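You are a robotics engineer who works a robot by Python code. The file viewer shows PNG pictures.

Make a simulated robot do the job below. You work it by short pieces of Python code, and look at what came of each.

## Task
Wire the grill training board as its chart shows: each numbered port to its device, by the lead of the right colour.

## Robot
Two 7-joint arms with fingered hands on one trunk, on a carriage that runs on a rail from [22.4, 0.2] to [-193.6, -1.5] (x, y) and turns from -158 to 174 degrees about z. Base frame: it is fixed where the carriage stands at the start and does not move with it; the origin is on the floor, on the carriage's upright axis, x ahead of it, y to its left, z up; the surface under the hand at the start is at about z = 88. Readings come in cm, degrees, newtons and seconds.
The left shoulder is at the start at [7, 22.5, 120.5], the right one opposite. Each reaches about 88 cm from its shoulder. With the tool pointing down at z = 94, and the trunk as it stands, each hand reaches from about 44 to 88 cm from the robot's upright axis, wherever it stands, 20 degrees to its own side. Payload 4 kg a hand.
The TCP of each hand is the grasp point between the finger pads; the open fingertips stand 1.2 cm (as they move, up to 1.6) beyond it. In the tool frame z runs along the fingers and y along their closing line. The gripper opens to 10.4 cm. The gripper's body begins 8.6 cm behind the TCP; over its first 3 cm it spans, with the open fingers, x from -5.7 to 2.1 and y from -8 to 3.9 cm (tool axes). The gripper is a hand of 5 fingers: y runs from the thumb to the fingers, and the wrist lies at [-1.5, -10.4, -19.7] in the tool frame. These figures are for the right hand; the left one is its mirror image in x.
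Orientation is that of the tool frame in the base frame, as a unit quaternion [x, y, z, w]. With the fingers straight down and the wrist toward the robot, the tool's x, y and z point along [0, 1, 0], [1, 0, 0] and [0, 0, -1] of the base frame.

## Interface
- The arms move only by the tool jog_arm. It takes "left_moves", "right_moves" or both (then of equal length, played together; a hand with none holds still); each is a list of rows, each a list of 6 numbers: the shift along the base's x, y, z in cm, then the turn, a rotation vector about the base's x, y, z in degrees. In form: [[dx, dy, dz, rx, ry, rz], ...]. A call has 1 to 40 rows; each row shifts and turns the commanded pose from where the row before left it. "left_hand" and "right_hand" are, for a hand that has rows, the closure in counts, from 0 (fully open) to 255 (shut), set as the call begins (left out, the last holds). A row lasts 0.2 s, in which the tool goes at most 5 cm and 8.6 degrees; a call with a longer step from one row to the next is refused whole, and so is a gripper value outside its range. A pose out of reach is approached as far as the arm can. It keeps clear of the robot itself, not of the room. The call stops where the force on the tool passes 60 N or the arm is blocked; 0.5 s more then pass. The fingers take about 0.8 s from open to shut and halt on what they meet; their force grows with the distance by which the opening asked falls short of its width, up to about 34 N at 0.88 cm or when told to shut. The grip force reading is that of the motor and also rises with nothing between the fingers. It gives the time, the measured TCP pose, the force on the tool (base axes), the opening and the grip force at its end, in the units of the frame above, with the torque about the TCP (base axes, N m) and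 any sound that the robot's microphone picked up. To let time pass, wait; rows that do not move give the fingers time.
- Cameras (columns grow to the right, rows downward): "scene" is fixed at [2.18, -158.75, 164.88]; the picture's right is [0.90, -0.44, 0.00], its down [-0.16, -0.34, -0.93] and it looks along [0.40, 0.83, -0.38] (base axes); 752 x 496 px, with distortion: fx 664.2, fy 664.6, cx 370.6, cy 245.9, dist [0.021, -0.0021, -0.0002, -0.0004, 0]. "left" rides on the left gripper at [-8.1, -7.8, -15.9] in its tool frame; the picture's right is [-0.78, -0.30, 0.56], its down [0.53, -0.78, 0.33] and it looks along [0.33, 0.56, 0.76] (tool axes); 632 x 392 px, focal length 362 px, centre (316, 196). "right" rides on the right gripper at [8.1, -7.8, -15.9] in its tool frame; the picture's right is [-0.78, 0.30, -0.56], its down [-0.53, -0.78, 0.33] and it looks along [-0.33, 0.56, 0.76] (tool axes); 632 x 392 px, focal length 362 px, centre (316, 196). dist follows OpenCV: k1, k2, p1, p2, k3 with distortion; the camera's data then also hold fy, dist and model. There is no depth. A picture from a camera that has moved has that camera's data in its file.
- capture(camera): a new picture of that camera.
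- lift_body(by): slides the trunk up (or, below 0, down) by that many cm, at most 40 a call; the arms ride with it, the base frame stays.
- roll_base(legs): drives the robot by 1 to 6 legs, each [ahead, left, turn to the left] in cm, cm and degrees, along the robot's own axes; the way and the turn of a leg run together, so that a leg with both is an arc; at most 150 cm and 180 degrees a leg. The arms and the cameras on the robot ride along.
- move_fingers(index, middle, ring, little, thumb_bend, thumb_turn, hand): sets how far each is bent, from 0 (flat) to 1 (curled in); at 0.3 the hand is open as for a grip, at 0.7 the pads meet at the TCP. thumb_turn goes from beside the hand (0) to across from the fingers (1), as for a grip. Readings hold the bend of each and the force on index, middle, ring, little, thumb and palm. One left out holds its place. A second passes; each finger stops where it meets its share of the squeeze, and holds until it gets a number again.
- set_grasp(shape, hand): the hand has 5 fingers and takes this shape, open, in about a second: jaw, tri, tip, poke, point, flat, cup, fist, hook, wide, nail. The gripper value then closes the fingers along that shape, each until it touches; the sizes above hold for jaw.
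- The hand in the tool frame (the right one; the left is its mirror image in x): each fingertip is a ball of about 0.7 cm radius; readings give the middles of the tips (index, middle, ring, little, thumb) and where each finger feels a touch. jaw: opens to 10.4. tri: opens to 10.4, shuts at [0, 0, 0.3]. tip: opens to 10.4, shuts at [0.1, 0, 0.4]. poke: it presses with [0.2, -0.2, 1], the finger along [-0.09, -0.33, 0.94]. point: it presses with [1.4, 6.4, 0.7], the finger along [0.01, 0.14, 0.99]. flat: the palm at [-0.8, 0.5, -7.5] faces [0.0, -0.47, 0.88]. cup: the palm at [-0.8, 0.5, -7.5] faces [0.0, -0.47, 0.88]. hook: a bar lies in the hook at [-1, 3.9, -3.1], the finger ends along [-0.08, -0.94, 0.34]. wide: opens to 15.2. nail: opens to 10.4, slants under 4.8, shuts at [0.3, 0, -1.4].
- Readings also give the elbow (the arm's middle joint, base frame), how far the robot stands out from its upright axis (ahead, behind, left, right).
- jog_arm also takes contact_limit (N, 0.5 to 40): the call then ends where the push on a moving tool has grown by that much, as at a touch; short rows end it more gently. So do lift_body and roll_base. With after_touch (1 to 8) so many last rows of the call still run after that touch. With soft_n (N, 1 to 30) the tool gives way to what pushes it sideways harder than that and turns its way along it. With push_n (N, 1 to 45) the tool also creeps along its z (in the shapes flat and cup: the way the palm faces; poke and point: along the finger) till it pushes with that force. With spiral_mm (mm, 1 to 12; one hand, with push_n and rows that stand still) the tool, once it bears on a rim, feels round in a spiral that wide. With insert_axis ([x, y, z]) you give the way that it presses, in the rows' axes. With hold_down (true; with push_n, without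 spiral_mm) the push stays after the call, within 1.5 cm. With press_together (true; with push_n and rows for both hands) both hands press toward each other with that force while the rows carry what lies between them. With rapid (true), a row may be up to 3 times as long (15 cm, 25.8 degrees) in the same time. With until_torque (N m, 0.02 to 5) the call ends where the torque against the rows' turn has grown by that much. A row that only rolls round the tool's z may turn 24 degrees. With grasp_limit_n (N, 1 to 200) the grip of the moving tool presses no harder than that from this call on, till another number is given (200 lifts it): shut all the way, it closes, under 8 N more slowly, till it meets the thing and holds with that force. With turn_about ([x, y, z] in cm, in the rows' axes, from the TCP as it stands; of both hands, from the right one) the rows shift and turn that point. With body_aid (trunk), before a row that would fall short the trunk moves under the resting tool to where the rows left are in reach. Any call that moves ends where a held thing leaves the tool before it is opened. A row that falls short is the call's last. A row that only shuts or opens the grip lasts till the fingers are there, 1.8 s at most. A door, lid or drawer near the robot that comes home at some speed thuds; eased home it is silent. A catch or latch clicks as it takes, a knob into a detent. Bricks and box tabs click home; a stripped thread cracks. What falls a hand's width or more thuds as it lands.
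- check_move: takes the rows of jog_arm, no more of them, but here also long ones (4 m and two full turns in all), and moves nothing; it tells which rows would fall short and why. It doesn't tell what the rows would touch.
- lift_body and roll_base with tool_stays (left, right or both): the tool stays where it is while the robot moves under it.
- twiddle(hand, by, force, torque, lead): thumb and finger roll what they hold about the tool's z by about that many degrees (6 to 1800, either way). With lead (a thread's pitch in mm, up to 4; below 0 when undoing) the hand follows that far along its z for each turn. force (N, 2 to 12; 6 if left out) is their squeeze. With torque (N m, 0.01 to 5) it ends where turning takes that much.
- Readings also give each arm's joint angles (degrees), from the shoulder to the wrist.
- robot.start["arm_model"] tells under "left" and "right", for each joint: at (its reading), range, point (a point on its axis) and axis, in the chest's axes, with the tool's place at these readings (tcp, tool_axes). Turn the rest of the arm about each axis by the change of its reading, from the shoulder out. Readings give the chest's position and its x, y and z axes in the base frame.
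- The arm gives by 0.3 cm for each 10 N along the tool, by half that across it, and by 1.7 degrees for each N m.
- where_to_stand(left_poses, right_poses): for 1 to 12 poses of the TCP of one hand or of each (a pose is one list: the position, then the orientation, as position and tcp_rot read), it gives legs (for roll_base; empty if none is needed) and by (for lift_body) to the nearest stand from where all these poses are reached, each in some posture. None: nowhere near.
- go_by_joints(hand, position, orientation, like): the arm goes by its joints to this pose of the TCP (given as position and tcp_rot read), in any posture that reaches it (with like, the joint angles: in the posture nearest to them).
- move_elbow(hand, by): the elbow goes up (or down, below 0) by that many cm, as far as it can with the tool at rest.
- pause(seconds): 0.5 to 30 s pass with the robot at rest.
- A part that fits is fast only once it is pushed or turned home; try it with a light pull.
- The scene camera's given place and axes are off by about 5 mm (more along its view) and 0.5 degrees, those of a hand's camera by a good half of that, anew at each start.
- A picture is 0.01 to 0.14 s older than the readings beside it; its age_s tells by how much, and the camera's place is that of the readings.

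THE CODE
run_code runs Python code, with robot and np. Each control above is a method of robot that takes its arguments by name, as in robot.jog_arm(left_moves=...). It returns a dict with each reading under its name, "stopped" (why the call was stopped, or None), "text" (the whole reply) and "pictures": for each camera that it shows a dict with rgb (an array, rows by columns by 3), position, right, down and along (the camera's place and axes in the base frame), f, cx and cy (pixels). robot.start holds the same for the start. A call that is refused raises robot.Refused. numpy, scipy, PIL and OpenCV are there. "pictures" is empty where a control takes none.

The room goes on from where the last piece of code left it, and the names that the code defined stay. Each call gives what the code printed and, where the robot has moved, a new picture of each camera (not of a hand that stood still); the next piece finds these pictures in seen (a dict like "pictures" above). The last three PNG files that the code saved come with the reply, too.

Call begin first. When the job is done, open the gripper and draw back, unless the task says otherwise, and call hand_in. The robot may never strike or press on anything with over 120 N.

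Request:
begin()

```text
The code runs in /workdir/runs/start0.
clock: 0.0
left_position: [47.84, 34.87, 121.96]
left_tcp_rot: [0.707, 0.707, 0.0, -0.001]
left_contact_force: [-1.0, -0.2, -0.4]
left_moment: [-0.01, 0.01, 0.04]
left_grip_width: 10.37
left_grip_force: 0.0
left_shape: jaw
left_bend: [0.3, 0.3, 0.3, 0.3, 0.3, 0.97]
left_finger forces: [0.0, 0.0, 0.0, 0.0, 0.1, 0.1]
left_fingertips: [[-0.63, 5.83, 0.31], [1.05, 5.87, 0.48], [2.8, 6.05, 0.02], [4.26, 5.66, -1.96], [0.02, -5.83, 0.13]]
left_joint angles: [168.1, -13.6, 142.1, 113.5, 56.6, 44.4, 113.8]
left_elbow: [15.25, 15.84, 152.71]
right_position: [60.29, -0.0, 111.14]
right_tcp_rot: [0.707, 0.707, 0.0, 0.001]
right_contact_force: [0.4, -0.5, 0.3]
right_moment: [0.0, 0.01, -0.01]
right_grip_width: 10.34
right_grip_force: 0.1
right_shape: jaw
right_bend: [0.3, 0.3, 0.3, 0.3, 0.3, 0.97]
right_finger forces: [0.0, 0.1, 0.0, 0.1, 0.1, 0.1]
right_fingertips: [[0.61, 5.79, 0.34], [-1.12, 5.92, 0.31], [-2.83, 5.94, -0.02], [-4.33, 5.71, -1.93], [0.04, -5.87, 0.23]]
right_joint angles: [104.7, 18.8, -91.4, 91.7, -111.5, 82.3, -105.3]
right_elbow: [38.64, -31.66, 128.86]
trunk travel left (down, up): [-70.0, 24.0]
robot x, y, heading: [0.28, 0.36, 0.1]
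stands out: [68.0, 215.7, 41.7, 37.7]
chest position: [0.02, 0.01, 120.5]
chest axes: [[1.0, 0.0, 0.0], [0.0, 1.0, 0.0], [0.0, 0.0, 1.0]]
at 0 s; pictures: scene, right, left
```

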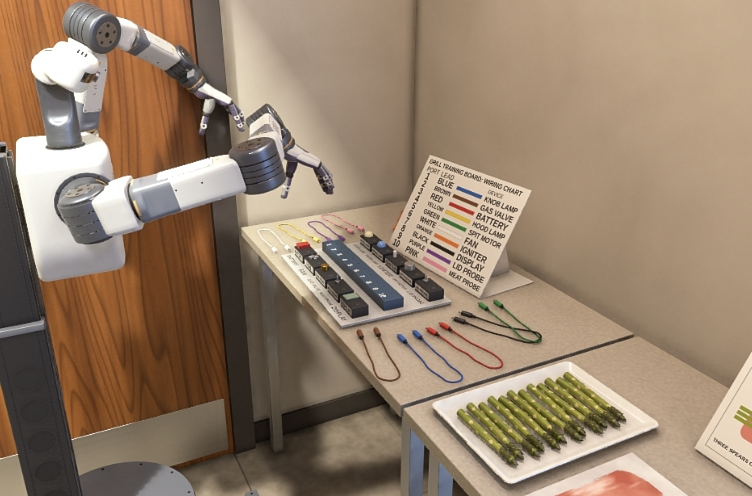

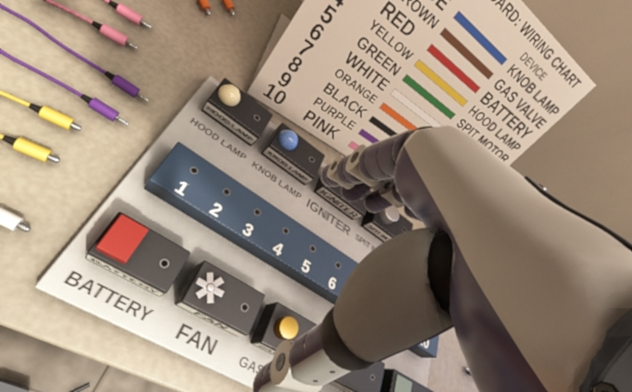

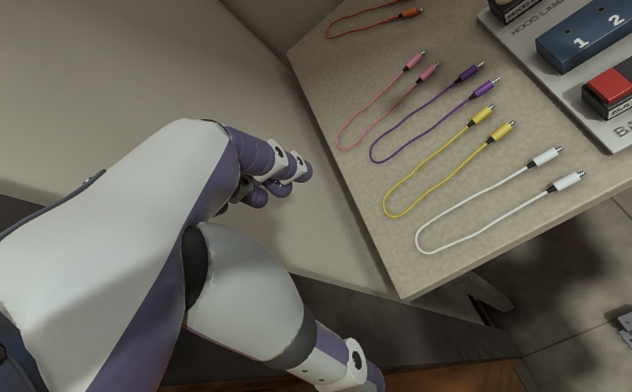

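```python
import cv2, json
from PIL import Image
print(robot.start.keys())
P=robot.start['pictures']
for k,v in P.items():
    print(k,{a:(b if a!='rgb' else b.shape) for a,b in v.items()})
print(robot.start['arm_model'])
def save(img,name,crop=None,s=2):
    if crop: img=img[crop[1]:crop[3],crop[0]:crop[2]]
    img=cv2.resize(img,None,fx=s,fy=s,interpolation=cv2.INTER_CUBIC)
    Image.fromarray(img).save(name)
save(P['scene']['rgb'],'a.png',(240,140,560,410),4)
save(P['right']['rgb'],'b.png',None,2)
save(P['left']['rgb'],'c.png',None,2)
import time
```

```text
dict_keys(['stopped', 'text', 'clock', 'left_position', 'left_tcp_rot', 'left_contact_force', 'left_moment', 'left_grip_width', 'left_grip_force', 'left_shape', 'left_bend', 'left_finger forces', 'left_fingertips', 'left_joint angles', 'left_elbow', 'right_position', 'right_tcp_rot', 'right_contact_force', 'right_moment', 'right_grip_width', 'right_grip_force', 'right_shape', 'right_bend', 'right_finger forces', 'right_fingertips', 'right_joint angles', 'right_elbow', 'trunk travel left (down, up)', 'robot x, y, heading', 'stands out', 'chest position', 'chest axes', 'pictures', 'arm_model'])
scene {'position': array([   2.18, -158.75,  164.88]), 'right': array([ 0.8997, -0.4365,  0.    ]), 'down': array([-0.1646, -0.3392, -0.9262]), 'along': array([ 0.4043,  0.8333, -0.377 ]), 'f': 664.2, 'cx': 370.6, 'cy': 245.9, 'fy': 664.6, 'dist': array([ 0.021 , -0.0021, -0.0002, -0.0004,  0.    ]), 'model': 'radial', 'age_s': 0.022, 'rgb': (496, 752, 3)}
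right {'position': array([ 52.49,   8.11, 127.03]), 'right': array([ 0.2957, -0.7763,  0.5567]), 'down': array([-0.7768, -0.5346, -0.3327]), 'along': array([ 0.5559, -0.3341, -0.7611]), 'f': 362.3, 'cx': 316.0, 'cy': 196.0, 'age_s': 0.037, 'rgb': (392, 632, 3)}
left {'position': array([ 40.11,  26.72, 138.  ]), 'right': array([-0.2955, -0.7758, -0.5574]), 'down': array([-0.7773,  0.5345, -0.332 ]), 'along': array([ 0.5555,  0.3352, -0.761 ]), 'f': 362.3, 'cx': 316.0, 'cy': 196.0, 'age_s': 0.051, 'rgb': (392, 632, 3)}
{'left': {'at': [168.07, -13.56, 142.14, 113.54, 56.61, 44.42, 113.75], 'range': [[-66.0, 170.0], [-23.0, 147.0], [-147.0, 147.0], [2.0, 144.0], [-164.0, 164.0], [-115.0, 115.0], [-172.0, 172.0]], 'point': [[7.0, 15.5, 0.0], [7.0, 22.5, 0.0], [9.05, 20.11, 9.7], [15.43, 15.72, 32.29], [23.15, 22.33, 29.92], [37.41, 36.27, 21.2], [40.72, 36.27, 16.81]], 'axis': [[0.0, -1.0, 0.0], [-0.9784, 0.0, 0.2067], [-0.2009, 0.2344, -0.9511], [-0.5622, 0.7675, 0.308], [-0.6552, -0.6406, 0.4005], [-0.7308, 0.4029, -0.551], [-0.602, 0.0, 0.7985]], 'slides': [False, False, False, False, False, False, False], 'tcp': [47.86, 34.77, 1.48], 'tool_axes': [[0.0001, 1.0, 0.0001], [1.0, -0.0001, 0.0003], [0.0003, 0.0001, -1.0]]}, 'right': {'at': [104.71, 18.83, -91.43, 91.73, -111.5, 82.28, -105.31], 'range': [[-66.0, 170.0], [-23.0, 147.0], [-147.0, 147.0], [2.0, 144.0], [-164.0, 164.0], [-115.0, 115.0], [-172.0, 172.0]], 'point': [[7.0, -15.5, 0.0], [7.0, -22.5, 0.0], [16.33, -25.79, 2.45], [38.76, -31.58, 8.29], [43.58, -22.38, 9.29], [49.91, -1.59, 10.39], [53.21, -1.59, 6.0]], 'axis': [[0.0, -1.0, 0.0], [0.254, 0.0, -0.9672], [0.9154, -0.3227, 0.2404], [-0.2461, 0.0236, 0.9689], [0.2905, 0.9555, 0.0506], [-0.7701, 0.2649, -0.5803], [0.6017, -0.0002, -0.7987]], 'slides': [False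, False, False, False, False, False, False], 'tcp': [60.35, -0.09, -9.33], 'tool_axes': [[0.0008, 1.0, 0.0004], [1.0, -0.0008, -0.0001], [-0.0001, 0.0004, -1.0]]}}
at 0 s; pictures: a.png, b.png, c.png
```

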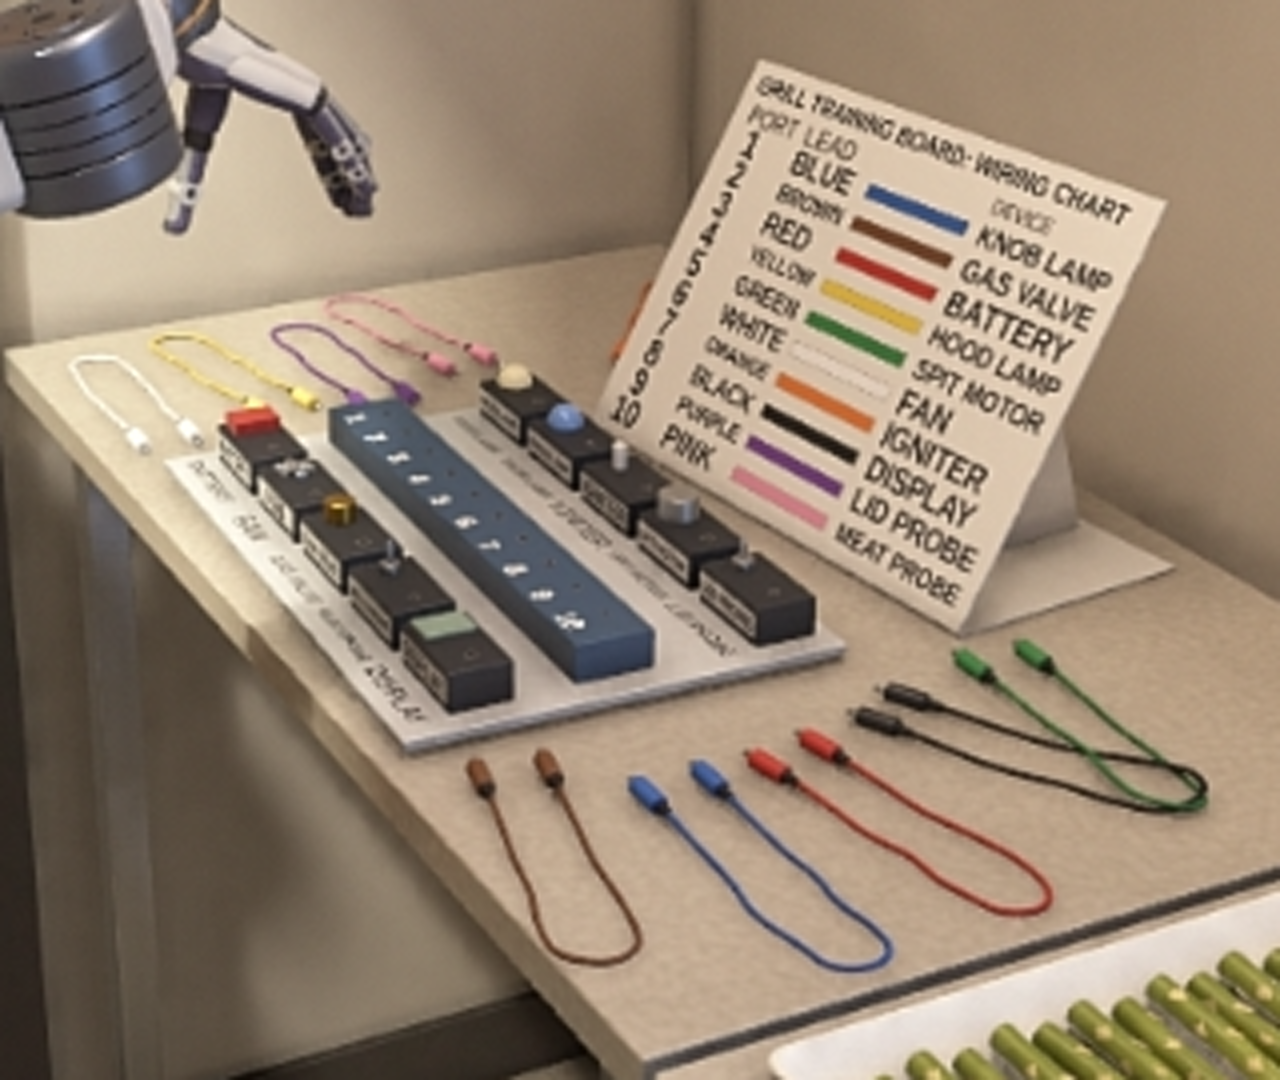

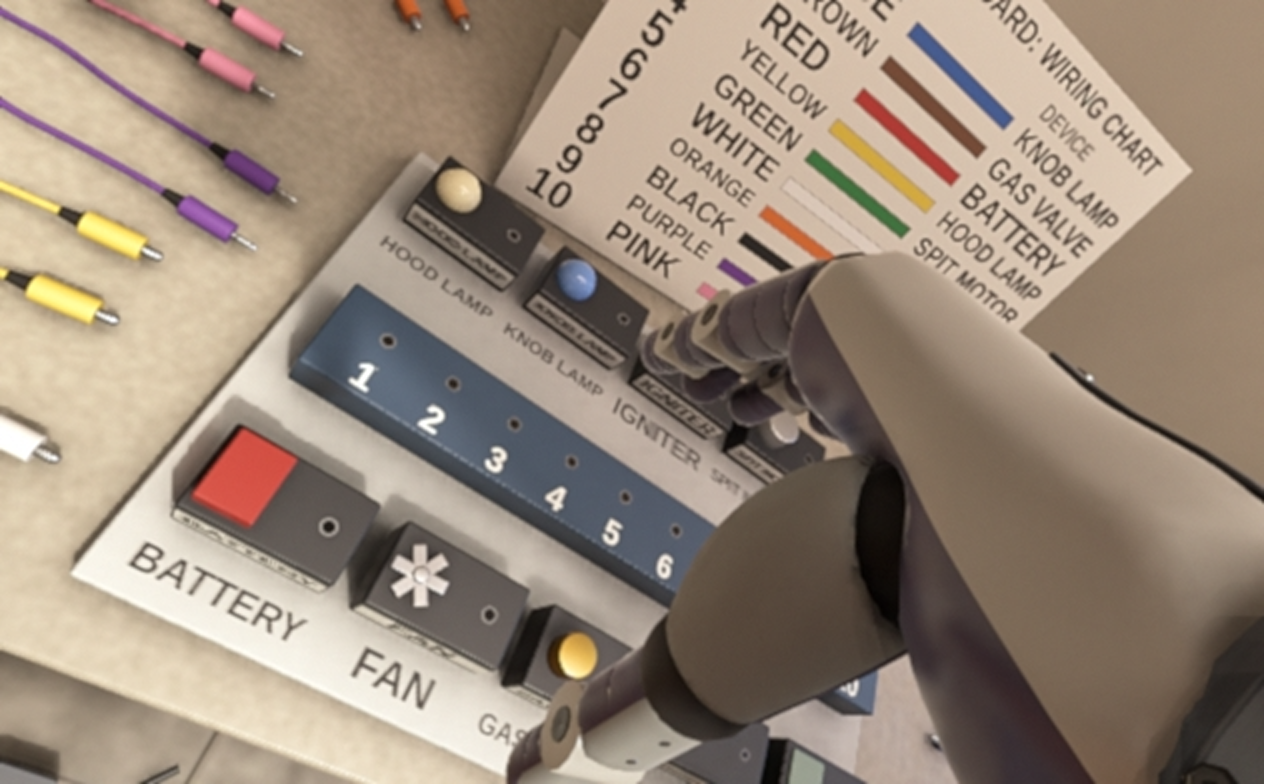

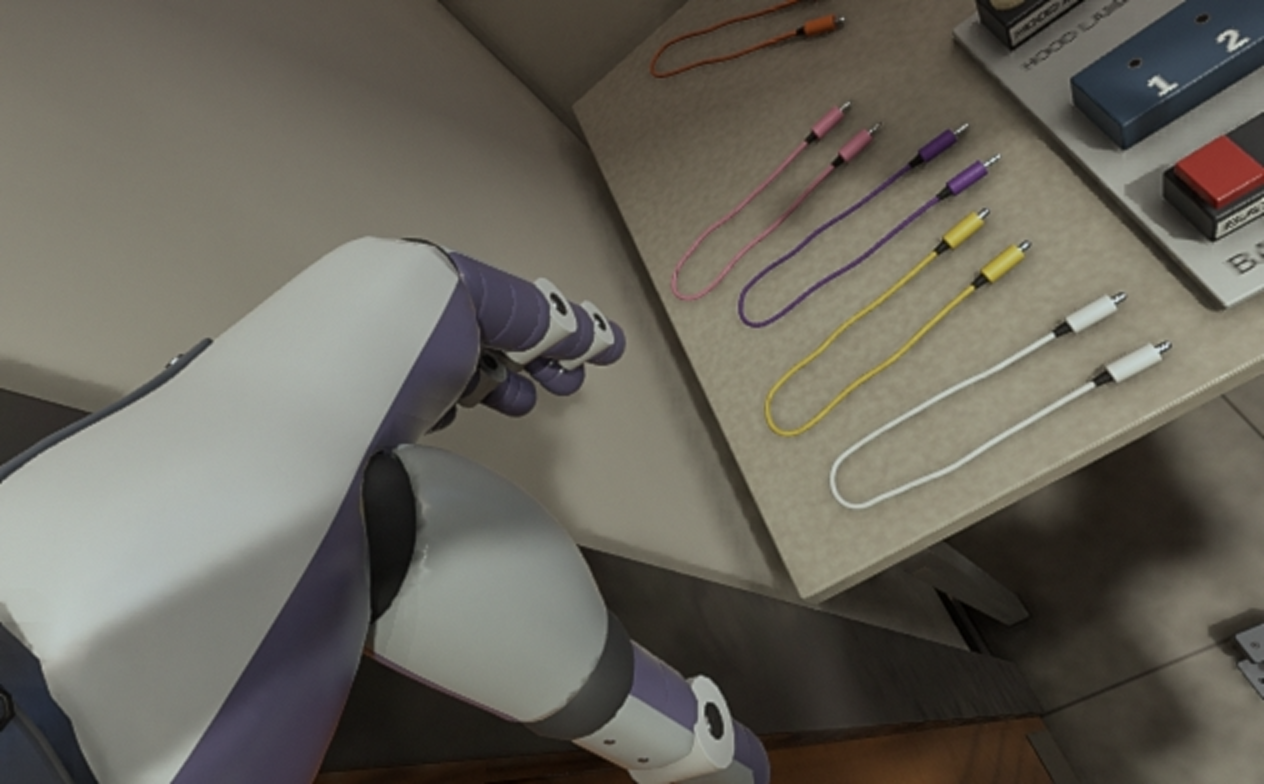

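```python
from scipy.spatial.transform import Rotation as Rot
np.set_printoptions(precision=2,suppress=True,linewidth=160)
def ray(p,uv):
    u,v=uv
    x=(u-p['cx'])/p['f']; y=(v-p['cy'])/p.get('fy',p['f'])
    if 'dist' in p:
        K=np.array([[p['f'],0,p['cx']],[0,p['fy'],p['cy']],[0,0,1]])
        x,y=cv2.undistortPoints(np.array([[[u,v]]],float),K,np.array(p['dist']))[0,0]
    d=np.array(p['right'])*x+np.array(p['down'])*y+np.array(p['along'])
    return np.array(p['position'],float),d/np.linalg.norm(d)
def onz(p,uv,z):
    o,d=ray(p,uv); return o+d*(z-o[2])/d[2]
def proj(p,X):
    X=np.atleast_2d(X)-p['position']
    c=np.stack([X@p['right'],X@p['down'],X@p['along']],1)
    x=c[:,0]/c[:,2]; y=c[:,1]/c[:,2]
    if 'dist' in p:
        k1,k2,p1,p2,k3=p['dist']; r2=x*x+y*y; s=1+k1*r2+k2*r2*r2
        x,y=x*s+2*p1*x*y+p2*(r2+2*x*x), y*s+p1*(r2+2*y*y)+2*p2*x*y
    return np.stack([x*p['f']+p['cx'],y*p.get('fy',p['f'])+p['cy']],1).squeeze()
def tri(obs):
    A=np.zeros((3,3));b=np.zeros(3);rs=[]
    for p,uv in obs:
        o,d=ray(p,uv);M=np.eye(3)-np.outer(d,d);A+=M;b+=M@o;rs.append((M,o))
    X=np.linalg.solve(A,b)
    return X,[round(float(np.linalg.norm(M@(X-o))),2) for M,o in rs]
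R0,L0,S0=P['right'],P['left'],P['scene']
h=lambda u,v:(u/2,v/2)
s=lambda u,v:(240+u/4,140+v/4)
print('port1',tri([(R0,h(388,341)),(L0,h(1135,63))]))
print('port2',tri([(R0,h(453,383)),(L0,h(1202,18))]))
print('corner',tri([(R0,h(73,571)),(L0,h(1225,303)),(S0,s(166,462))]))
print('corner',tri([(R0,h(420,153)),(L0,h(955,30))]))
print('purple tip',tri([(R0,h(256,247)),(L0,h(999,157))]))
for n,uv in dict(p3=(514,424),p4=(571,461),p5=(625,496),p6=(676,530),bat=(329,526),fan=(489,614),hood=(514,235),knob=(624,318),meat=(745,754)).items():
    print(n,onz(R0,h(*uv),91))
for n,uv in dict(c1=(405,748),c2=(845,650),brown=(478,775),brown2=(547,765),blue=(648,792),blue2=(710,778),red=(768,765),red2=(820,745),blk=(878,720),blk2=(905,695),grn=(972,665),grn2=(1035,655),loopb=(590,965),loopg=(1205,800),chartbr=(962,630),tl=(5,350),tr=(645,1075)).items():
    print(n,onz(S0,s(*uv),88.3))
for n,uv in dict(w1=(1135,363),w2=(1092,315),y1=(1002,263),y2=(964,230),pu1=(966,178),pu2=(937,146),pk1=(854,146),pk2=(828,122),o1=(820,26),tc=(808,597),tc2=(574,103),wl=(838,495)).items():
    print(n,onz(L0,h(*uv),88.3))
print(tri([(S0,s(1166,203)),(R0,h(1191,170))]))
```

```text
port1 (array([71.09,  6.91, 93.75]), [0.2, 0.2])
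port2 (array([70.83,  3.16, 94.09]), [0.19, 0.19])
corner (array([56.52, 11.91, 89.89]), [0.1, 0.32, 0.25])
corner (array([85.07, 11.24, 90.89]), [0.28, 0.28])
purple tip (array([73.76, 14.81, 89.87]), [0.17, 0.17])
p3 [72.18 -1.51 91.  ]
p4 [72.1  -5.61 91.  ]
p5 [72.03 -9.74 91.  ]
p6 [ 71.9 -13.9  91. ]
bat [62.34  4.41 91.  ]
fan [62.1  -4.66 91.  ]
hood [83.73  3.87 91.  ]
knob [83.54 -5.2  91.  ]
meat [ 61.66 -22.85  91.  ]
c1 [ 56.02 -31.97  88.3 ]
c2 [ 86.09 -32.52  88.3 ]
brown [ 58.54 -36.72  88.3 ]
brown2 [ 62.64 -37.42  88.3 ]
blue [ 66.44 -42.71  88.3 ]
blue2 [ 70.41 -42.87  88.3 ]
red [ 74.19 -43.02  88.3 ]
red2 [ 78.17 -42.31  88.3 ]
blk [ 82.92 -41.21  88.3 ]
blk2 [ 86.15 -39.24  88.3 ]
grn [ 92.13 -37.72  88.3 ]
grn2 [ 96.48 -38.31  88.3 ]
loopb [ 55.49 -56.75  88.3 ]
loopg [ 94.43 -57.24  88.3 ]
chartbr [ 94.36 -33.39  88.3 ]
tl [53.14 43.41 88.3 ]
tr [ 53.62 -66.13  88.3 ]
w1 [56.82 16.88 88.3 ]
w2 [60.85 16.86 88.3 ]
y1 [67.47 18.86 88.3 ]
y2 [71.44 19.35 88.3 ]
pu1 [75.17 16.98 88.3 ]
pu2 [79.23 16.99 88.3 ]
pk1 [84.34 21.63 88.3 ]
pk2 [88.37 22.06 88.3 ]
o1 [98.8  17.56 88.3 ]
tc [53.35 41.67 88.3 ]
tc2 [115.79  42.39  88.3 ]
wl [58.67 36.52 88.3 ]
(array([107.63, -33.32, 114.85]), [0.21, 0.21])
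at 0 s; pictures: none, as the robot has not moved
```

```python
import pickle
ST=dict(robot.start)
LOG=[]
def upd(r):
    global ST
    ST.update({k:v for k,v in r.items() if k!='pictures'})
    if r.get('stopped'): print('STOPPED:',r['stopped'])
    return r
def pose(hd):
    return np.array(ST[hd+'_position'],float),Rot.from_quat(ST[hd+'_tcp_rot'])
def rows_to(p0,r0,p1,r1,v=3.0,w=6.0,nmin=1):
    dp=np.array(p1,float)-p0; dr=(r1*r0.inv()).as_rotvec(degrees=True)
    n=int(max(nmin,np.ceil(np.linalg.norm(dp)/v),np.ceil(np.linalg.norm(dr)/w)))
    return [list(map(float,np.r_[dp/n,dr/n]))]*n
def jog(hd,rows,grip=None,**kw):
    a={hd+'_moves':rows}
    if grip is not None: a[hd+'_hand']=int(grip)
    return upd(robot.jog_arm(**a,**kw))
def go(hd,p=None,R=None,v=3.0,w=6.0,grip=None,**kw):
    p0,r0=pose(hd)
    p=p0 if p is None else np.array(p,float); R=r0 if R is None else R
    rows=rows_to(p0,r0,p,R,v,w)
    for i in range(0,len(rows),40):
        r=jog(hd,rows[i:i+40],grip,**kw)
        if r['stopped']: break
    p1,r1=pose(hd)
    e=np.linalg.norm(p1-p); ea=np.degrees((r1*R.inv()).magnitude())
    if e>0.4 or ea>1.5: print('  go err',hd,p1-p,round(ea,1))
    return r
def chk(hd,p,R):
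    p0,r0=pose(hd)
    return robot.check_move(**{hd+'_moves':rows_to(p0,r0,p,R,5,8)})['text']
RD=Rot.from_matrix(np.array([[0,1,0],[1,0,0],[0,0,-1]]).T)
def rv(ax,a): 
    ax=np.array(ax,float); return Rot.from_rotvec(ax/np.linalg.norm(ax)*a,degrees=True)
def cap(c):
    r=robot.capture(camera=c); return r['pictures'][c]
r=upd(robot.set_grasp(shape='tip',hand='right'))
print(r['text'])
ims=[]
for g in (0,128,180,210,230,255):
    r=jog('right',[[0]*6],g)
    print(g,r['right_grip_width'],r['right_fingertips'],r['right_bend'],r['right_finger forces'])
    ims.append(r['pictures'])
print(r['text'])
save(ims[3]['scene']['rgb'],'a.png',(220,80,380,220),6)
save(ims[3]['right']['rgb'],'b.png',None,2)
```

```text
clock: 0.9
left_position: [47.84, 34.87, 121.97]
left_tcp_rot: [0.707, 0.707, 0.0, -0.001]
left_contact_force: [0.0, 1.1, -0.1]
left_moment: [-0.01, -0.01, -0.01]
left_grip_width: 10.37
left_grip_force: 0.1
left_shape: jaw
left_bend: [0.3, 0.3, 0.3, 0.3, 0.3, 0.97]
left_finger forces: [0.1, 0.2, 0.1, 0.0, 0.1, 0.0]
left_fingertips: [[-0.63, 5.83, 0.31], [1.05, 5.87, 0.48], [2.8, 6.05, 0.02], [4.26, 5.66, -1.96], [0.02, -5.83, 0.13]]
left_joint angles: [168.1, -13.6, 142.1, 113.5, 56.6, 44.4, 113.8]
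left_elbow: [15.25, 15.84, 152.71]
right_position: [60.28, -0.0, 111.15]
right_tcp_rot: [0.708, 0.707, 0.0, 0.001]
right_contact_force: [-0.2, 0.5, 0.3]
right_moment: [0.01, 0.03, -0.02]
right_grip_width: 10.35
right_grip_force: 0.1
right_shape: tip
right_bend: [0.31, 0.9, 0.92, 0.92, 0.3, 0.97]
right_finger forces: [0.0, 0.0, 0.0, 0.0, 0.1, 0.0]
right_fingertips: [[-0.05, 5.85, 0.4], [-0.89, -0.35, -4.31], [-2.54, -0.69, -5.04], [-3.61, -0.94, -5.52], [0.04, -5.87, 0.23]]
right_joint angles: [104.7, 18.8, -91.4, 91.7, -111.5, 82.3, -105.3]
right_elbow: [38.64, -31.66, 128.86]
trunk travel left (down, up): [-70.0, 24.0]
robot x, y, heading: [0.28, 0.36, 0.1]
stands out: [67.1, 215.7, 41.7, 37.7]
chest position: [0.02, 0.01, 120.5]
chest axes: [[1.0, 0.0, 0.0], [0.0, 1.0, 0.0], [0.0, 0.0, 1.0]]
0 10.39 [[-0.01, 5.77, 0.24], [-0.95, -0.33, -4.75], [-2.52, -0.7, -5.5], [-3.66, -0.81, -6.11], [-0.03, -6.0, 0.23]] [0.3, 0.93, 0.95, 0.96, 0.3, 0.97] [0.0, 0.0, 0.0, 0.1, 0.0, 0.0]
128 5.05 [[-0.02, 3.31, 0.34], [-0.95, -0.33, -4.75], [-2.52, -0.7, -5.5], [-3.7, -0.82, -6.24], [-0.03, -3.48, 0.33]] [0.49, 0.93, 0.95, 0.96, 0.53, 1.0] [0.0, 0.1, 0.1, 0.0, 0.0, 0.0]
180 2.89 [[0.04, 2.17, 0.4], [-0.92, -0.45, -4.72], [-2.52, -0.7, -5.5], [-3.64, -0.85, -6.15], [-0.07, -2.16, 0.3]] [0.58, 0.93, 0.95, 0.96, 0.59, 1.0] [0.0, 0.0, 0.1, 0.1, 0.1, 0.0]
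210 1.62 [[0.06, 1.56, 0.33], [-0.92, -0.45, -4.72], [-2.52, -0.7, -5.5], [-3.6, -0.7, -6.1], [0.01, -1.56, 0.3]] [0.62, 0.93, 0.95, 0.96, 0.63, 1.0] [0.0, 0.0, 0.1, 0.0, 0.0, 0.1]
230 1.15 [[0.15, 0.82, 0.25], [-0.88, -0.39, -4.97], [-2.47, -0.76, -5.55], [-3.74, -0.76, -6.22], [0.02, -0.87, 0.08]] [0.7, 0.94, 0.96, 0.97, 0.67, 1.0] [0.0, 0.1, 0.1, 0.0, 0.0, 0.0]
255 0.01 [[0.22, 0.33, 0.39], [-0.97, -0.38, -4.96], [-2.47, -0.67, -5.86], [-3.48, -0.8, -6.38], [-0.14, -0.3, 0.19]] [0.7, 0.95, 0.97, 0.98, 0.7, 1.0] [0.0, 0.0, 0.1, 0.0, 0.0, 0.0]
clock: 7.6
left_position: [47.84, 34.87, 121.96]
left_tcp_rot: [0.707, 0.707, 0.0, -0.001]
left_contact_force: [0.1, -0.1, 0.1]
left_mean force: [0.23, -0.29, 0.22]
left_moment: [-0.01, -0.04, 0.0]
left_grip_width: 10.37
left_grip_force: 0.2
left_shape: jaw
left_bend: [0.3, 0.3, 0.3, 0.3, 0.3, 0.97]
left_finger forces: [0.0, 0.0, 0.1, 0.0, 0.1, 0.0]
left_fingertips: [[-0.63, 5.83, 0.31], [1.05, 5.87, 0.48], [2.8, 6.05, 0.02], [4.26, 5.66, -1.96], [0.02, -5.83, 0.13]]
left_joint angles: [168.1, -13.6, 142.1, 113.5, 56.6, 44.4, 113.8]
left_elbow: [15.25, 15.84, 152.71]
right_position: [60.29, -0.0, 111.14]
right_tcp_rot: [0.707, 0.707, 0.0, 0.001]
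right_contact_force: [0.2, 0.1, -0.5]
right_mean force: [0.16, 0.32, -0.29]
right_moment: [-0.01, 0.01, -0.02]
right_grip_width: 0.01
right_grip_force: 34.5
right_shape: tip
right_bend: [0.7, 0.95, 0.97, 0.98, 0.7, 1.0]
right_finger forces: [0.0, 0.0, 0.1, 0.0, 0.0, 0.0]
right_fingertips: [[0.22, 0.33, 0.39], [-0.97, -0.38, -4.96], [-2.47, -0.67, -5.86], [-3.48, -0.8, -6.38], [-0.14, -0.3, 0.19]]
right_joint angles: [104.7, 18.8, -91.4, 91.7, -111.5, 82.3, -105.3]
right_elbow: [38.64, -31.66, 128.86]
right joints allow a turn about the tool's z of: [100.0, -50.0]
trunk travel left (down, up): [-70.0, 24.0]
robot x, y, heading: [0.28, 0.36, 0.1]
stands out: [64.6, 215.7, 41.7, 37.7]
chest position: [0.02, 0.01, 120.5]
chest axes: [[1.0, 0.0, 0.0], [0.0, 1.0, 0.0], [0.0, 0.0, 1.0]]
Traceback (most recent call last):
  File "code3", line 47, in <module>
    save(ims[3]['scene']['rgb'],'a.png',(220,80,380,220),6)
         ~~~~~~^^^^^^^^^
KeyError: 'scene'
at 8 s; pictures: scene, right
```

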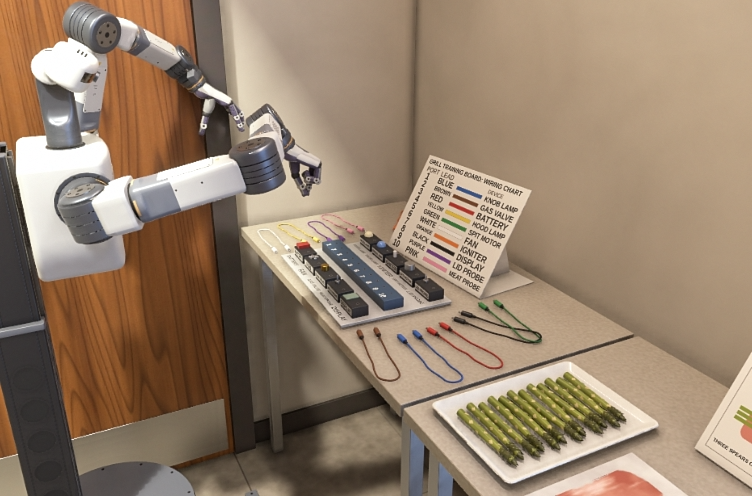

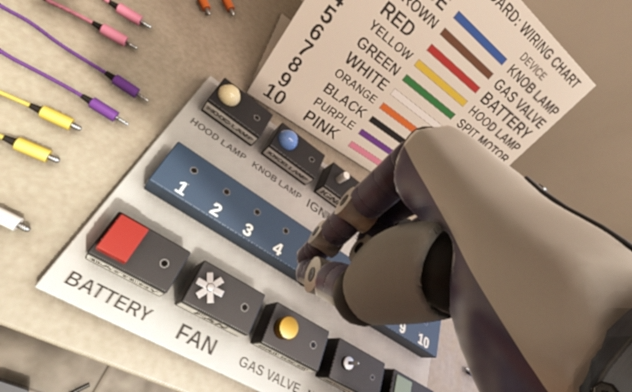

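```python
from scipy.optimize import least_squares
print(ims[0].keys(), seen.keys())
AM=robot.start['arm_model']
def _rm(a,t):
    x,y,z=a;c=np.cos(t);s_=np.sin(t);C=1-c
    return np.array([[c+x*x*C,x*y*C-z*s_,x*z*C+y*s_],[y*x*C+z*s_,c+y*y*C,y*z*C-x*s_],[z*x*C-y*s_,z*y*C+x*s_,c+z*z*C]])
AMD={hd:dict(at=np.array(AM[hd]['at']),pt=np.array(AM[hd]['point']),ax=np.array(AM[hd]['axis'])/np.linalg.norm(AM[hd]['axis'],axis=1)[:,None],tcp=np.array(AM[hd]['tcp']),Rt=Rot.from_matrix(np.array(AM[hd]['tool_axes']).T).as_matrix(),rng=np.array(AM[hd]['range'])) for hd in AM if hd in('left','right')}
def chest():
    return np.array(ST['chest position'],float),np.array(ST['chest axes'],float).T
def fk(hd,q,ch=None):
    m=AMD[hd]; cp,cR=ch if ch is not None else chest()
    R=cR.copy();t=cp.copy();pts=[];axs=[]
    for i in range(7):
        pts.append(R@m['pt'][i]+t);axs.append(R@m['ax'][i])
        Ri=_rm(m['ax'][i],np.radians(q[i]-m['at'][i]))
        t=t+R@(m['pt'][i]-Ri@m['pt'][i]);R=R@Ri
    return R@m['tcp']+t,R@m['Rt'],np.array(pts),np.array(axs)
def ik(hd,p,R,q0,ch=None,it=80,center=0.0):
    m=AMD[hd];q=np.array(q0,float);Rm=R.as_matrix();lo=m['rng'][:,0]+2;hi=m['rng'][:,1]-2
    for k in range(it):
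        t,Rt,pts,axs=fk(hd,q,ch)
        e=np.r_[p-t,20*Rot.from_matrix(Rm@Rt.T).as_rotvec()]
        if np.linalg.norm(e)<0.02 and (center==0 or k>it//2): break
        J=np.vstack([np.cross(axs,t-pts).T,20*axs.T])
        n=np.linalg.norm(e)
        if n>8: e=e*8/n
        free=np.ones(7,bool)
        for _ in range(3):
            Jf=J*free
            Jp=Jf.T@np.linalg.inv(Jf@Jf.T+1.0*np.eye(6))
            dq=np.degrees(Jp@e)
            if center and k<it//2:
                u=(q-(lo+hi)/2)/((hi-lo)/2); g=-center*u**5*free
                dq=dq+g-Jp@(Jf@g)
            bad=((q+dq<lo)|(q+dq>hi))&free
            if not bad.any():break
            free&=~bad
        q=np.clip(q+dq,lo,hi)
    t,Rt,pts,axs=fk(hd,q,ch)
    e=np.r_[p-t,20*Rot.from_matrix(Rm@Rt.T).as_rotvec()]
    return q,np.linalg.norm(e)
def margin(hd,q):
    r=AMD[hd]['rng'];return np.min(np.minimum(q-r[:,0],r[:,1]-q))
for hd in('left','right'):
    t,Rt,pts,_=fk(hd,ST[hd+'_joint angles']);print(t,ST[hd+'_position'],pts)
# nominal camera mounts
CAM={}
for hd in('left','right'):
    p=P[hd];t=np.array(robot.start[hd+'_position']);R=Rot.from_quat(robot.start[hd+'_tcp_rot']).as_matrix()
    CAM[hd]=(R.T@(p['position']-t),R.T@np.stack([p['right'],p['down'],p['along']],1))
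    print(CAM[hd])
def lookpose(hd,target,dist,along,yawref):
    # tool pose with camera looking along 'along' at target; smallest turn from yawref orientation
    along=np.array(along,float);along/=np.linalg.norm(along)
    a0=yawref.apply(CAM[hd][1][:,2]);ax=np.cross(a0,along)
    R=(rv(ax,np.degrees(np.arctan2(np.linalg.norm(ax),a0@along))) if np.linalg.norm(ax)>1e-6 else Rot.identity())*yawref
    return np.array(target)-along*dist-R.apply(CAM[hd][0]),R
for tgt in ([71,-5,94],[71,-20,94],[71,-42,88],[90,-42,88]):
    for al in ([0,0,-1],[0.3,-0.2,-1]):
        p,R=lookpose('right',tgt,34,al,RD);print(tgt,al,p,chk('right',p,R))
```

```text
dict_keys([]) dict_keys(['scene', 'right', 'left'])
[ 47.89  34.81 122.04] [47.84, 34.87, 121.96] [[  7.02  15.51 120.5 ]
 [  7.02  22.51 120.5 ]
 [  9.06  20.11 130.2 ]
 [ 15.43  15.71 152.79]
 [ 23.15  22.32 150.44]
 [ 37.42  36.28 141.75]
 [ 40.73  36.29 137.37]]
[ 60.37  -0.06 111.18] [60.29, -0.0, 111.14] [[  7.02 -15.49 120.5 ]
 [  7.02 -22.49 120.5 ]
 [ 16.35 -25.77 122.95]
 [ 38.79 -31.55 128.79]
 [ 43.6  -22.35 129.79]
 [ 49.93  -1.56 130.9 ]
 [ 53.23  -1.56 126.51]]
(array([ -8.13,  -7.75, -16.04]), array([[-0.78,  0.53,  0.33],
       [-0.29, -0.78,  0.56],
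       [ 0.56,  0.33,  0.76]]))
(array([  8.09,  -7.78, -15.91]), array([[-0.78, -0.53, -0.33],
       [ 0.3 , -0.78,  0.55],
       [-0.56,  0.33,  0.76]]))
[71, -5, 94] [0, 0, -1] [ 67.74  -6.46 108.86] every row is in reach
right fingertips at the last pose, as now bent (base frame): [[67.9, -6.2, 108.4], [70.1, -9.1, 112.6], [70.2, -10.9, 112.9], [70.3, -12.2, 113.0], [67.4, -6.7, 108.8]]
[71, -5, 94] [0.3, -0.2, -1] [ 63.63  -3.71 107.33] every row is in reach
right fingertips at the last pose, as now bent (base frame): [[63.9, -3.5, 106.9], [64.8, -5.6, 112.0], [64.7, -7.3, 112.6], [64.7, -8.5, 113.0], [63.3, -4.0, 107.2]]
[71, -20, 94] [0, 0, -1] [ 67.74 -21.46 108.86] every row is in reach
right fingertips at the last pose, as now bent (base frame): [[67.9, -21.2, 108.4], [70.1, -24.1, 112.6], [70.2, -25.9, 112.9], [70.3, -27.2, 113.0], [67.4, -21.7, 108.8]]
[71, -20, 94] [0.3, -0.2, -1] [ 63.63 -18.71 107.33] every row is in reach
right fingertips at the last pose, as now bent (base frame): [[64.0, -18.5, 106.9], [64.8, -20.6, 112.0], [64.7, -22.3, 112.6], [64.8, -23.5, 113.0], [63.4, -19.0, 107.2]]
[71, -42, 88] [0, 0, -1] [ 67.74 -43.46 102.86] right hand would fall short: row 8, 9 (row 8: joint 7 at its end (1 is at the shoulder); short by 2.7 cm and 3.0 degrees; no clear posture reaches the last pose from here; it does with the tool turned by [-3.0, -28.0, -10.0] degrees about the base axes; with body_aid the robot looks for a place from which the rows are in reach)
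right fingertips at the last pose, as now bent (base frame): [[68.0, -43.2, 102.4], [70.2, -46.1, 106.6], [70.2, -47.9, 106.9], [70.3, -49.2, 107.0], [67.4, -43.7, 102.8]]
[71, -42, 88] [0.3, -0.2, -1] [ 63.63 -40.71 101.33] every row is in reach
right fingertips at the last pose, as now bent (base frame): [[63.9, -40.5, 100.9], [64.8, -42.5, 106.0], [64.7, -44.2, 106.6], [64.7, -45.4, 107.0], [63.3, -40.9, 101.2]]
[90, -42, 88] [0, 0, -1] [ 86.74 -43.46 102.86] right hand would fall short: row 7, 8, 9, 10, 11 (row 7: joint 7 at its end (1 is at the shoulder); short by 3.7 cm and 3.0 degrees; no clear posture reaches the last pose from here; with body_aid the robot looks for a place from which the rows are in reach)
right fingertips at the last pose, as now bent (base frame): [[86.9, -43.2, 102.5], [89.1, -46.1, 106.6], [89.1, -47.9, 106.9], [89.3, -49.1, 107.0], [86.4, -43.7, 102.9]]
[90, -42, 88] [0.3, -0.2, -1] [ 82.63 -40.71 101.33] right hand would fall short: row 8, 9, 10 (row 8: joint 7 at its end (1 is at the shoulder); short by 3.4 cm and 2.0 degrees; no clear posture reaches the last pose from here; with body_aid the robot looks for a place from which the rows are in reach)
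right fingertips at the last pose, as now bent (base frame): [[82.9, -40.5, 100.9], [83.8, -42.5, 106.0], [83.7, -44.3, 106.6], [83.7, -45.5, 107.0], [82.3, -41.0, 101.2]]
at 8 s; pictures: scene
```

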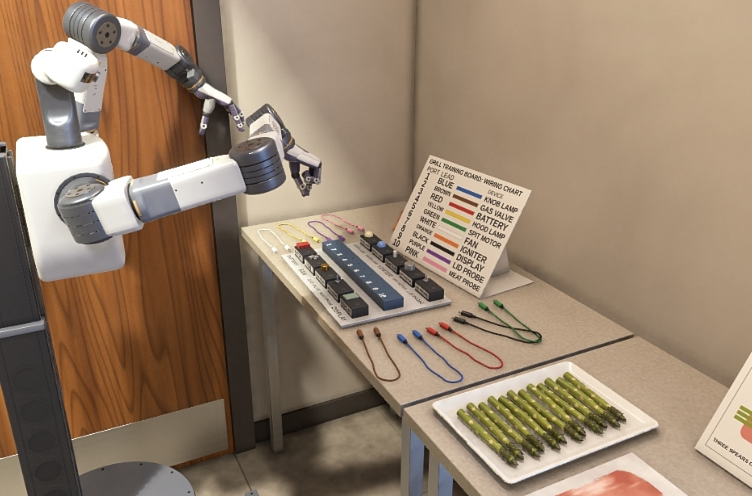

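```python
VIEWS=[]
def snap(c,tag=''):
    r=robot.capture(camera=c);p=dict(r['pictures'][c]);p['cam']=c;p['tag']=tag
    p['st']={k:v for k,v in ST.items() if k not in('pictures','arm_model','text')}
    VIEWS.append(p);p['id']=len(VIEWS)-1
    return p
jog('right',[[0]*6],128)
for tgt,al in (([71,-6,94],[0.1,0,-1]),([71,-24,94],[0.1,-0.1,-1]),([72,-46,90],[0.25,-0.3,-1])):
    p,R=lookpose('right',tgt,34,al,RD);go('right',p,R,v=2.5,w=5)
    v=snap('right');print(v['id'],v['position'],ST['right_joint angles'])
for i,n in enumerate('abc'): save(VIEWS[i]['rgb'],n+'.png')
```

```text
0 [ 67.49  -6.01 127.54] [93.4, 20.7, -80.2, 54.9, -82.3, 82.9, -141.1]
  go err right [ 0.15 -0.15  0.46] 0.3
1 [ 67.72 -20.62 128.04] [95.2, 33.4, -80.8, 52.8, -84.1, 89.5, -153.6]
2 [ 63.83 -36.39 121.54] [91.1, 50.6, -82.4, 56.8, -92.9, 80.0, -167.6]
at 15 s; pictures: scene, right, a.png, b.png, c.png
```

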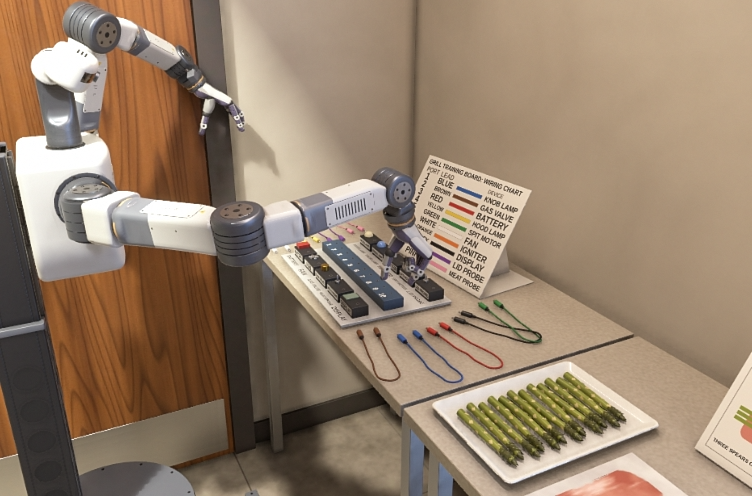

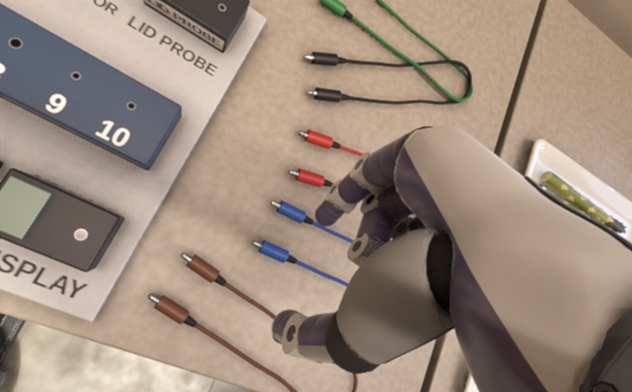

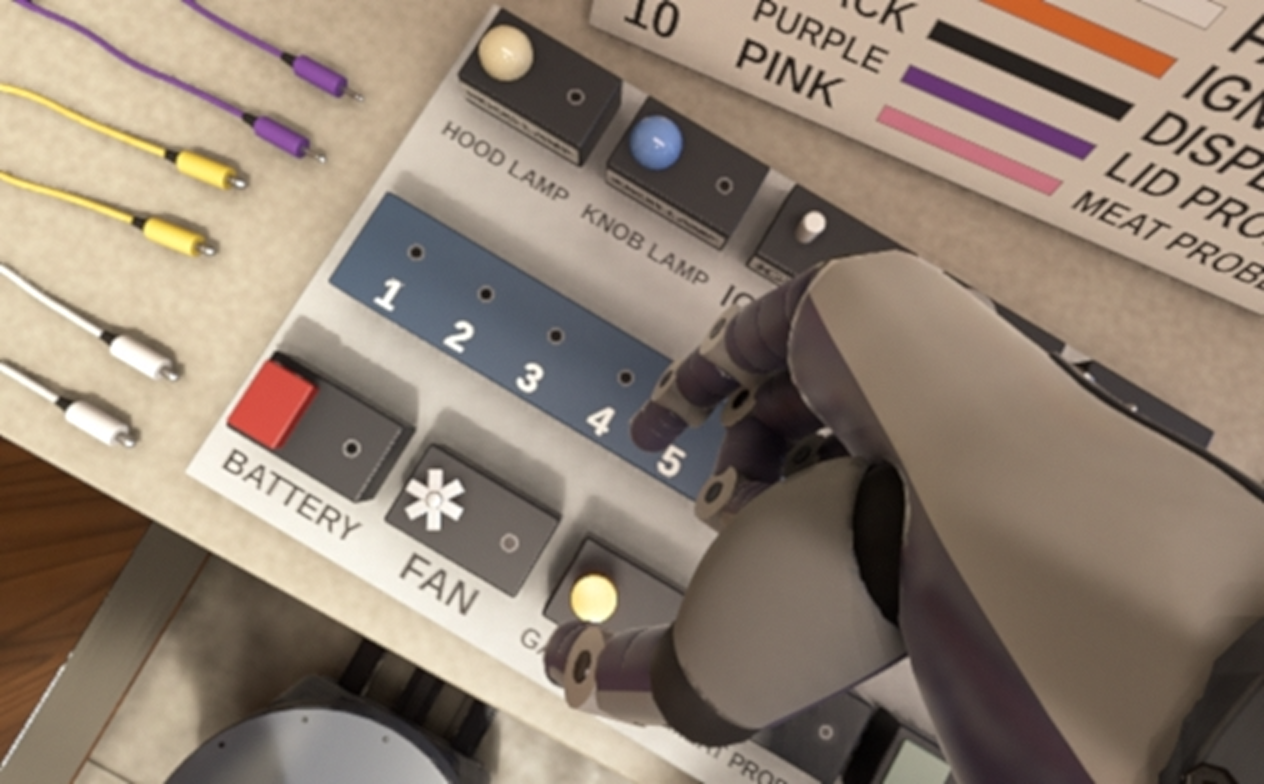

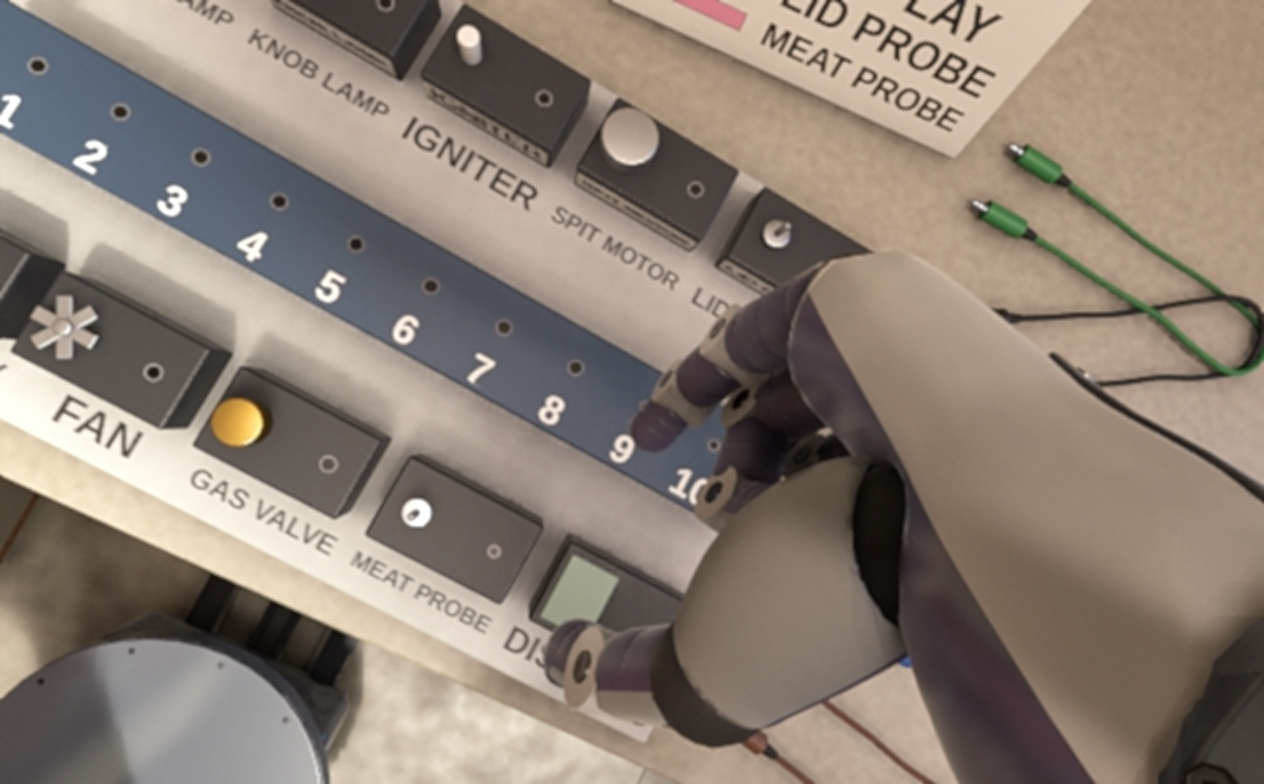

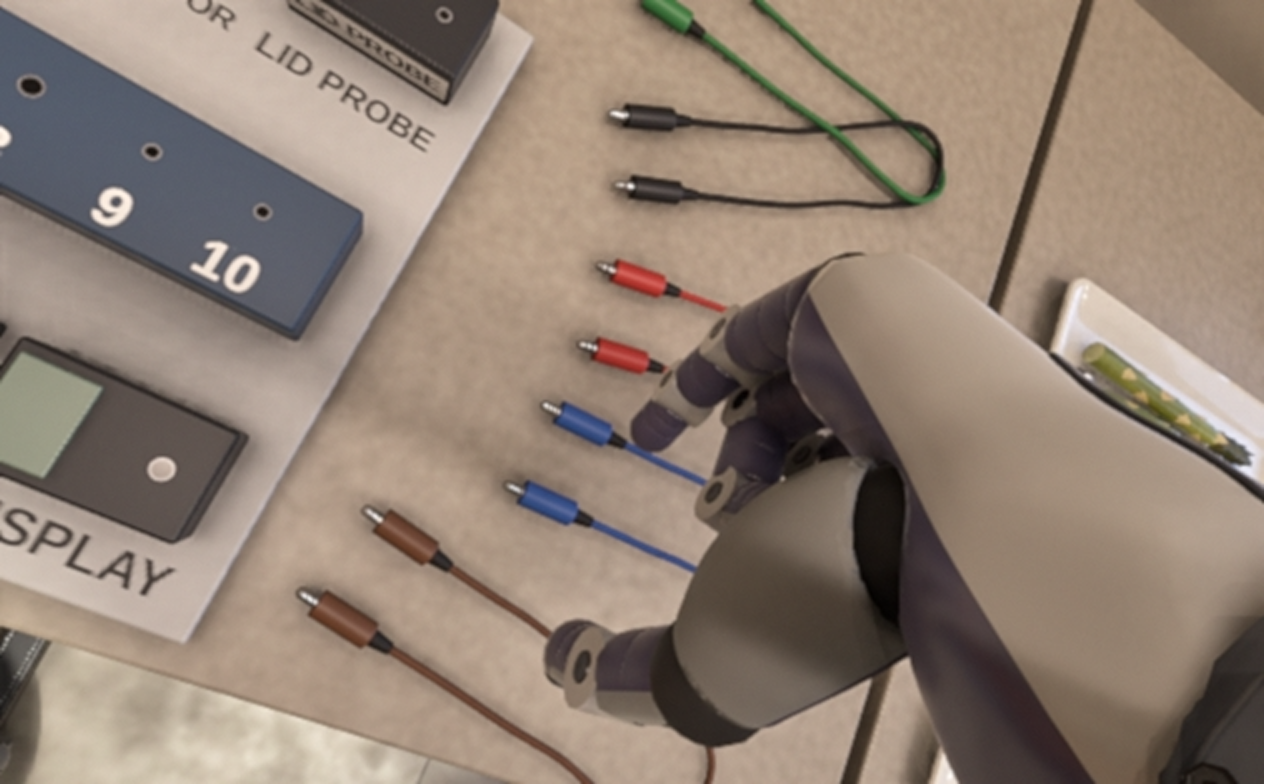

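```python
def lookat(hd,pt,uv,dist,R):
    # tool position so that pt appears at pixel uv at given distance, with tool orientation R
    d=np.array([(uv[0]-316)/362.3,(uv[1]-196)/362.3,1]);d/=np.linalg.norm(d)
    return np.array(pt,float)-R.apply(CAM[hd][0]+CAM[hd][1]@d*dist)
Z=[0,0,1];X=[1,0,0];Y=[0,1,0]
plans=[([72,-20,94],(200,150),34,rv(Z,20)*rv(Y,20)*rv(X,10)*RD),
([72,-18,94],(200,150),33,rv(Z,0)*RD),
([72,-12,94],(200,150),36,rv(Z,45)*rv(Y,15)*RD),
([72,-10,94],(200,150),36,rv(Z,75)*rv(Y,0)*RD),
([72,-10,94],(220,170),36,rv(Z,45)*rv(X,35)*RD),
([72,-8,94],(220,170),36,rv(Z,10)*rv(X,35)*RD),
([72,-2,94],(200,150),34,rv(Z,20)*rv(Y,25)*rv(X,20)*RD),
([72,-5,94],(200,150),38,rv(Z,-20)*rv(X,0)*RD),
]
for pt,uv,d,R in plans:
    p=lookat('right',pt,uv,d,R);print(p,chk('right',p,R).split('\n')[0])
```

```text
[ 70.01 -31.04 108.23] right hand would fall short: row 1, 2, 3 (row 1: joint 7 at its end (1 is at the shoulder); short by 0.4 cm and 1.0 degrees; another posture of the arm reaches the last pose; with body_aid the robot looks for a place from which the rows are in reach)
[ 62.35 -25.58 106.1 ] every row is in reach
[ 72.33 -22.32 111.06] right hand would fall short: row 2, 3, 4, 5, 6, 7 (row 2: joint 7 at its end (1 is at the shoulder); short by 2.9 cm and 6.0 degrees; another posture of the arm reaches the last pose; with body_aid the robot looks for a place from which the rows are in reach)
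[ 76.36 -22.8  108.65] right hand would fall short: row 1, 2, 3, 4, 5, 6, 7, 8, 9, 10, 11 (row 1: joint 7 at its end (1 is at the shoulder); short by 0.4 cm and 2.0 degrees; no clear posture reaches the last pose from here; it does with the tool turned by [-8.0, -29.0, 0.0] degrees about the base axes; with body_aid the robot looks for a place from which the rows are in reach)
[ 73.35 -26.48 103.28] right hand would fall short: row 1, 2, 3, 4, 5, 6, 7 (row 1: joint 7 at its end (1 is at the shoulder); short by 0.8 cm and 2.0 degrees; no clear posture reaches the last pose from here; it does with the tool turned by [-3.0, -27.0, -12.0] degrees about the base axes; with body_aid the robot looks for a place from which the rows are in reach)
[ 63.66 -22.27 103.28] every row is in reach
[ 71.08 -14.61 106.99] right hand would fall short: row 6 (row 6: joint 7 at its end (1 is at the shoulder); short by 3.2 cm and 3.0 degrees; another posture of the arm reaches the last pose; with body_aid the robot looks for a place from which the rows are in reach)
[ 57.89  -7.84 110.35] every row is in reach
at 15 s; pictures: scene
```

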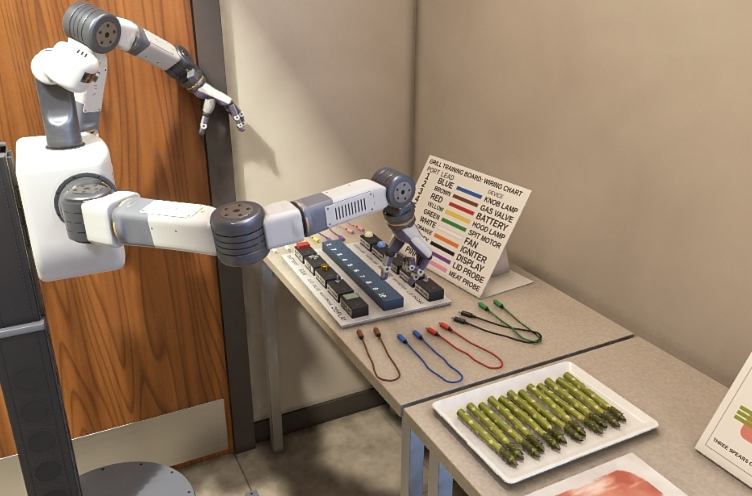

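```python
plans=[([72,-18,94],(200,150),34,rv(Z,0)*RD),
([72,-24,94],(200,170),33,rv(Z,-35)*RD),
([72,-14,94],(200,170),35,rv(Z,-50)*rv(Y,15)*RD),
([72,-8,94],(220,170),38,rv(Z,10)*rv(X,35)*RD),
([72,-4,94],(200,150),34,rv(Z,10)*rv(Y,25)*rv(X,15)*RD),
([72,-5,94],(200,150),38,rv(Z,-20)*rv(X,-15)*RD),
([72,-8,94],(200,150),36,rv(Z,30)*rv(Y,-15)*rv(X,0)*RD),
]
ids=[]
for pt,uv,d,R in plans:
    p=lookat('right',pt,uv,d,R);c=chk('right',p,R).split('\n')[0];print(p,c[:100])
    if c.startswith('every') and p[2]>103:
        go('right',p,R,v=2.5,w=5);robot.pause(seconds=0.5);v=snap('right');ids.append(v['id'])
def sheet(ims,name,cols=2,s=1):
    ims=list(ims)
    while len(ims)%cols: ims.append(np.zeros_like(ims[0]))
    save(np.vstack([np.hstack(ims[i:i+cols]) for i in range(0,len(ims),cols)]),name,None,s)
sheet([VIEWS[i]['rgb'] for i in ids],'a.png');print(ids)
```

```text
[ 61.82 -25.56 106.95] every row is in reach
[ 61.31 -24.63 106.82] every row is in reach
[ 63.58 -14.17 110.49] every row is in reach
[ 62.79 -23.28 104.78] every row is in reach
[ 69.16 -15.32 107.87] every row is in reach
[ 59.42  -3.63 111.73] every row is in reach
[ 63.08 -21.84 105.24] every row is in reach
[3, 4, 5, 6, 7, 8, 9]
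at 35 s; pictures: scene, right, a.png
```

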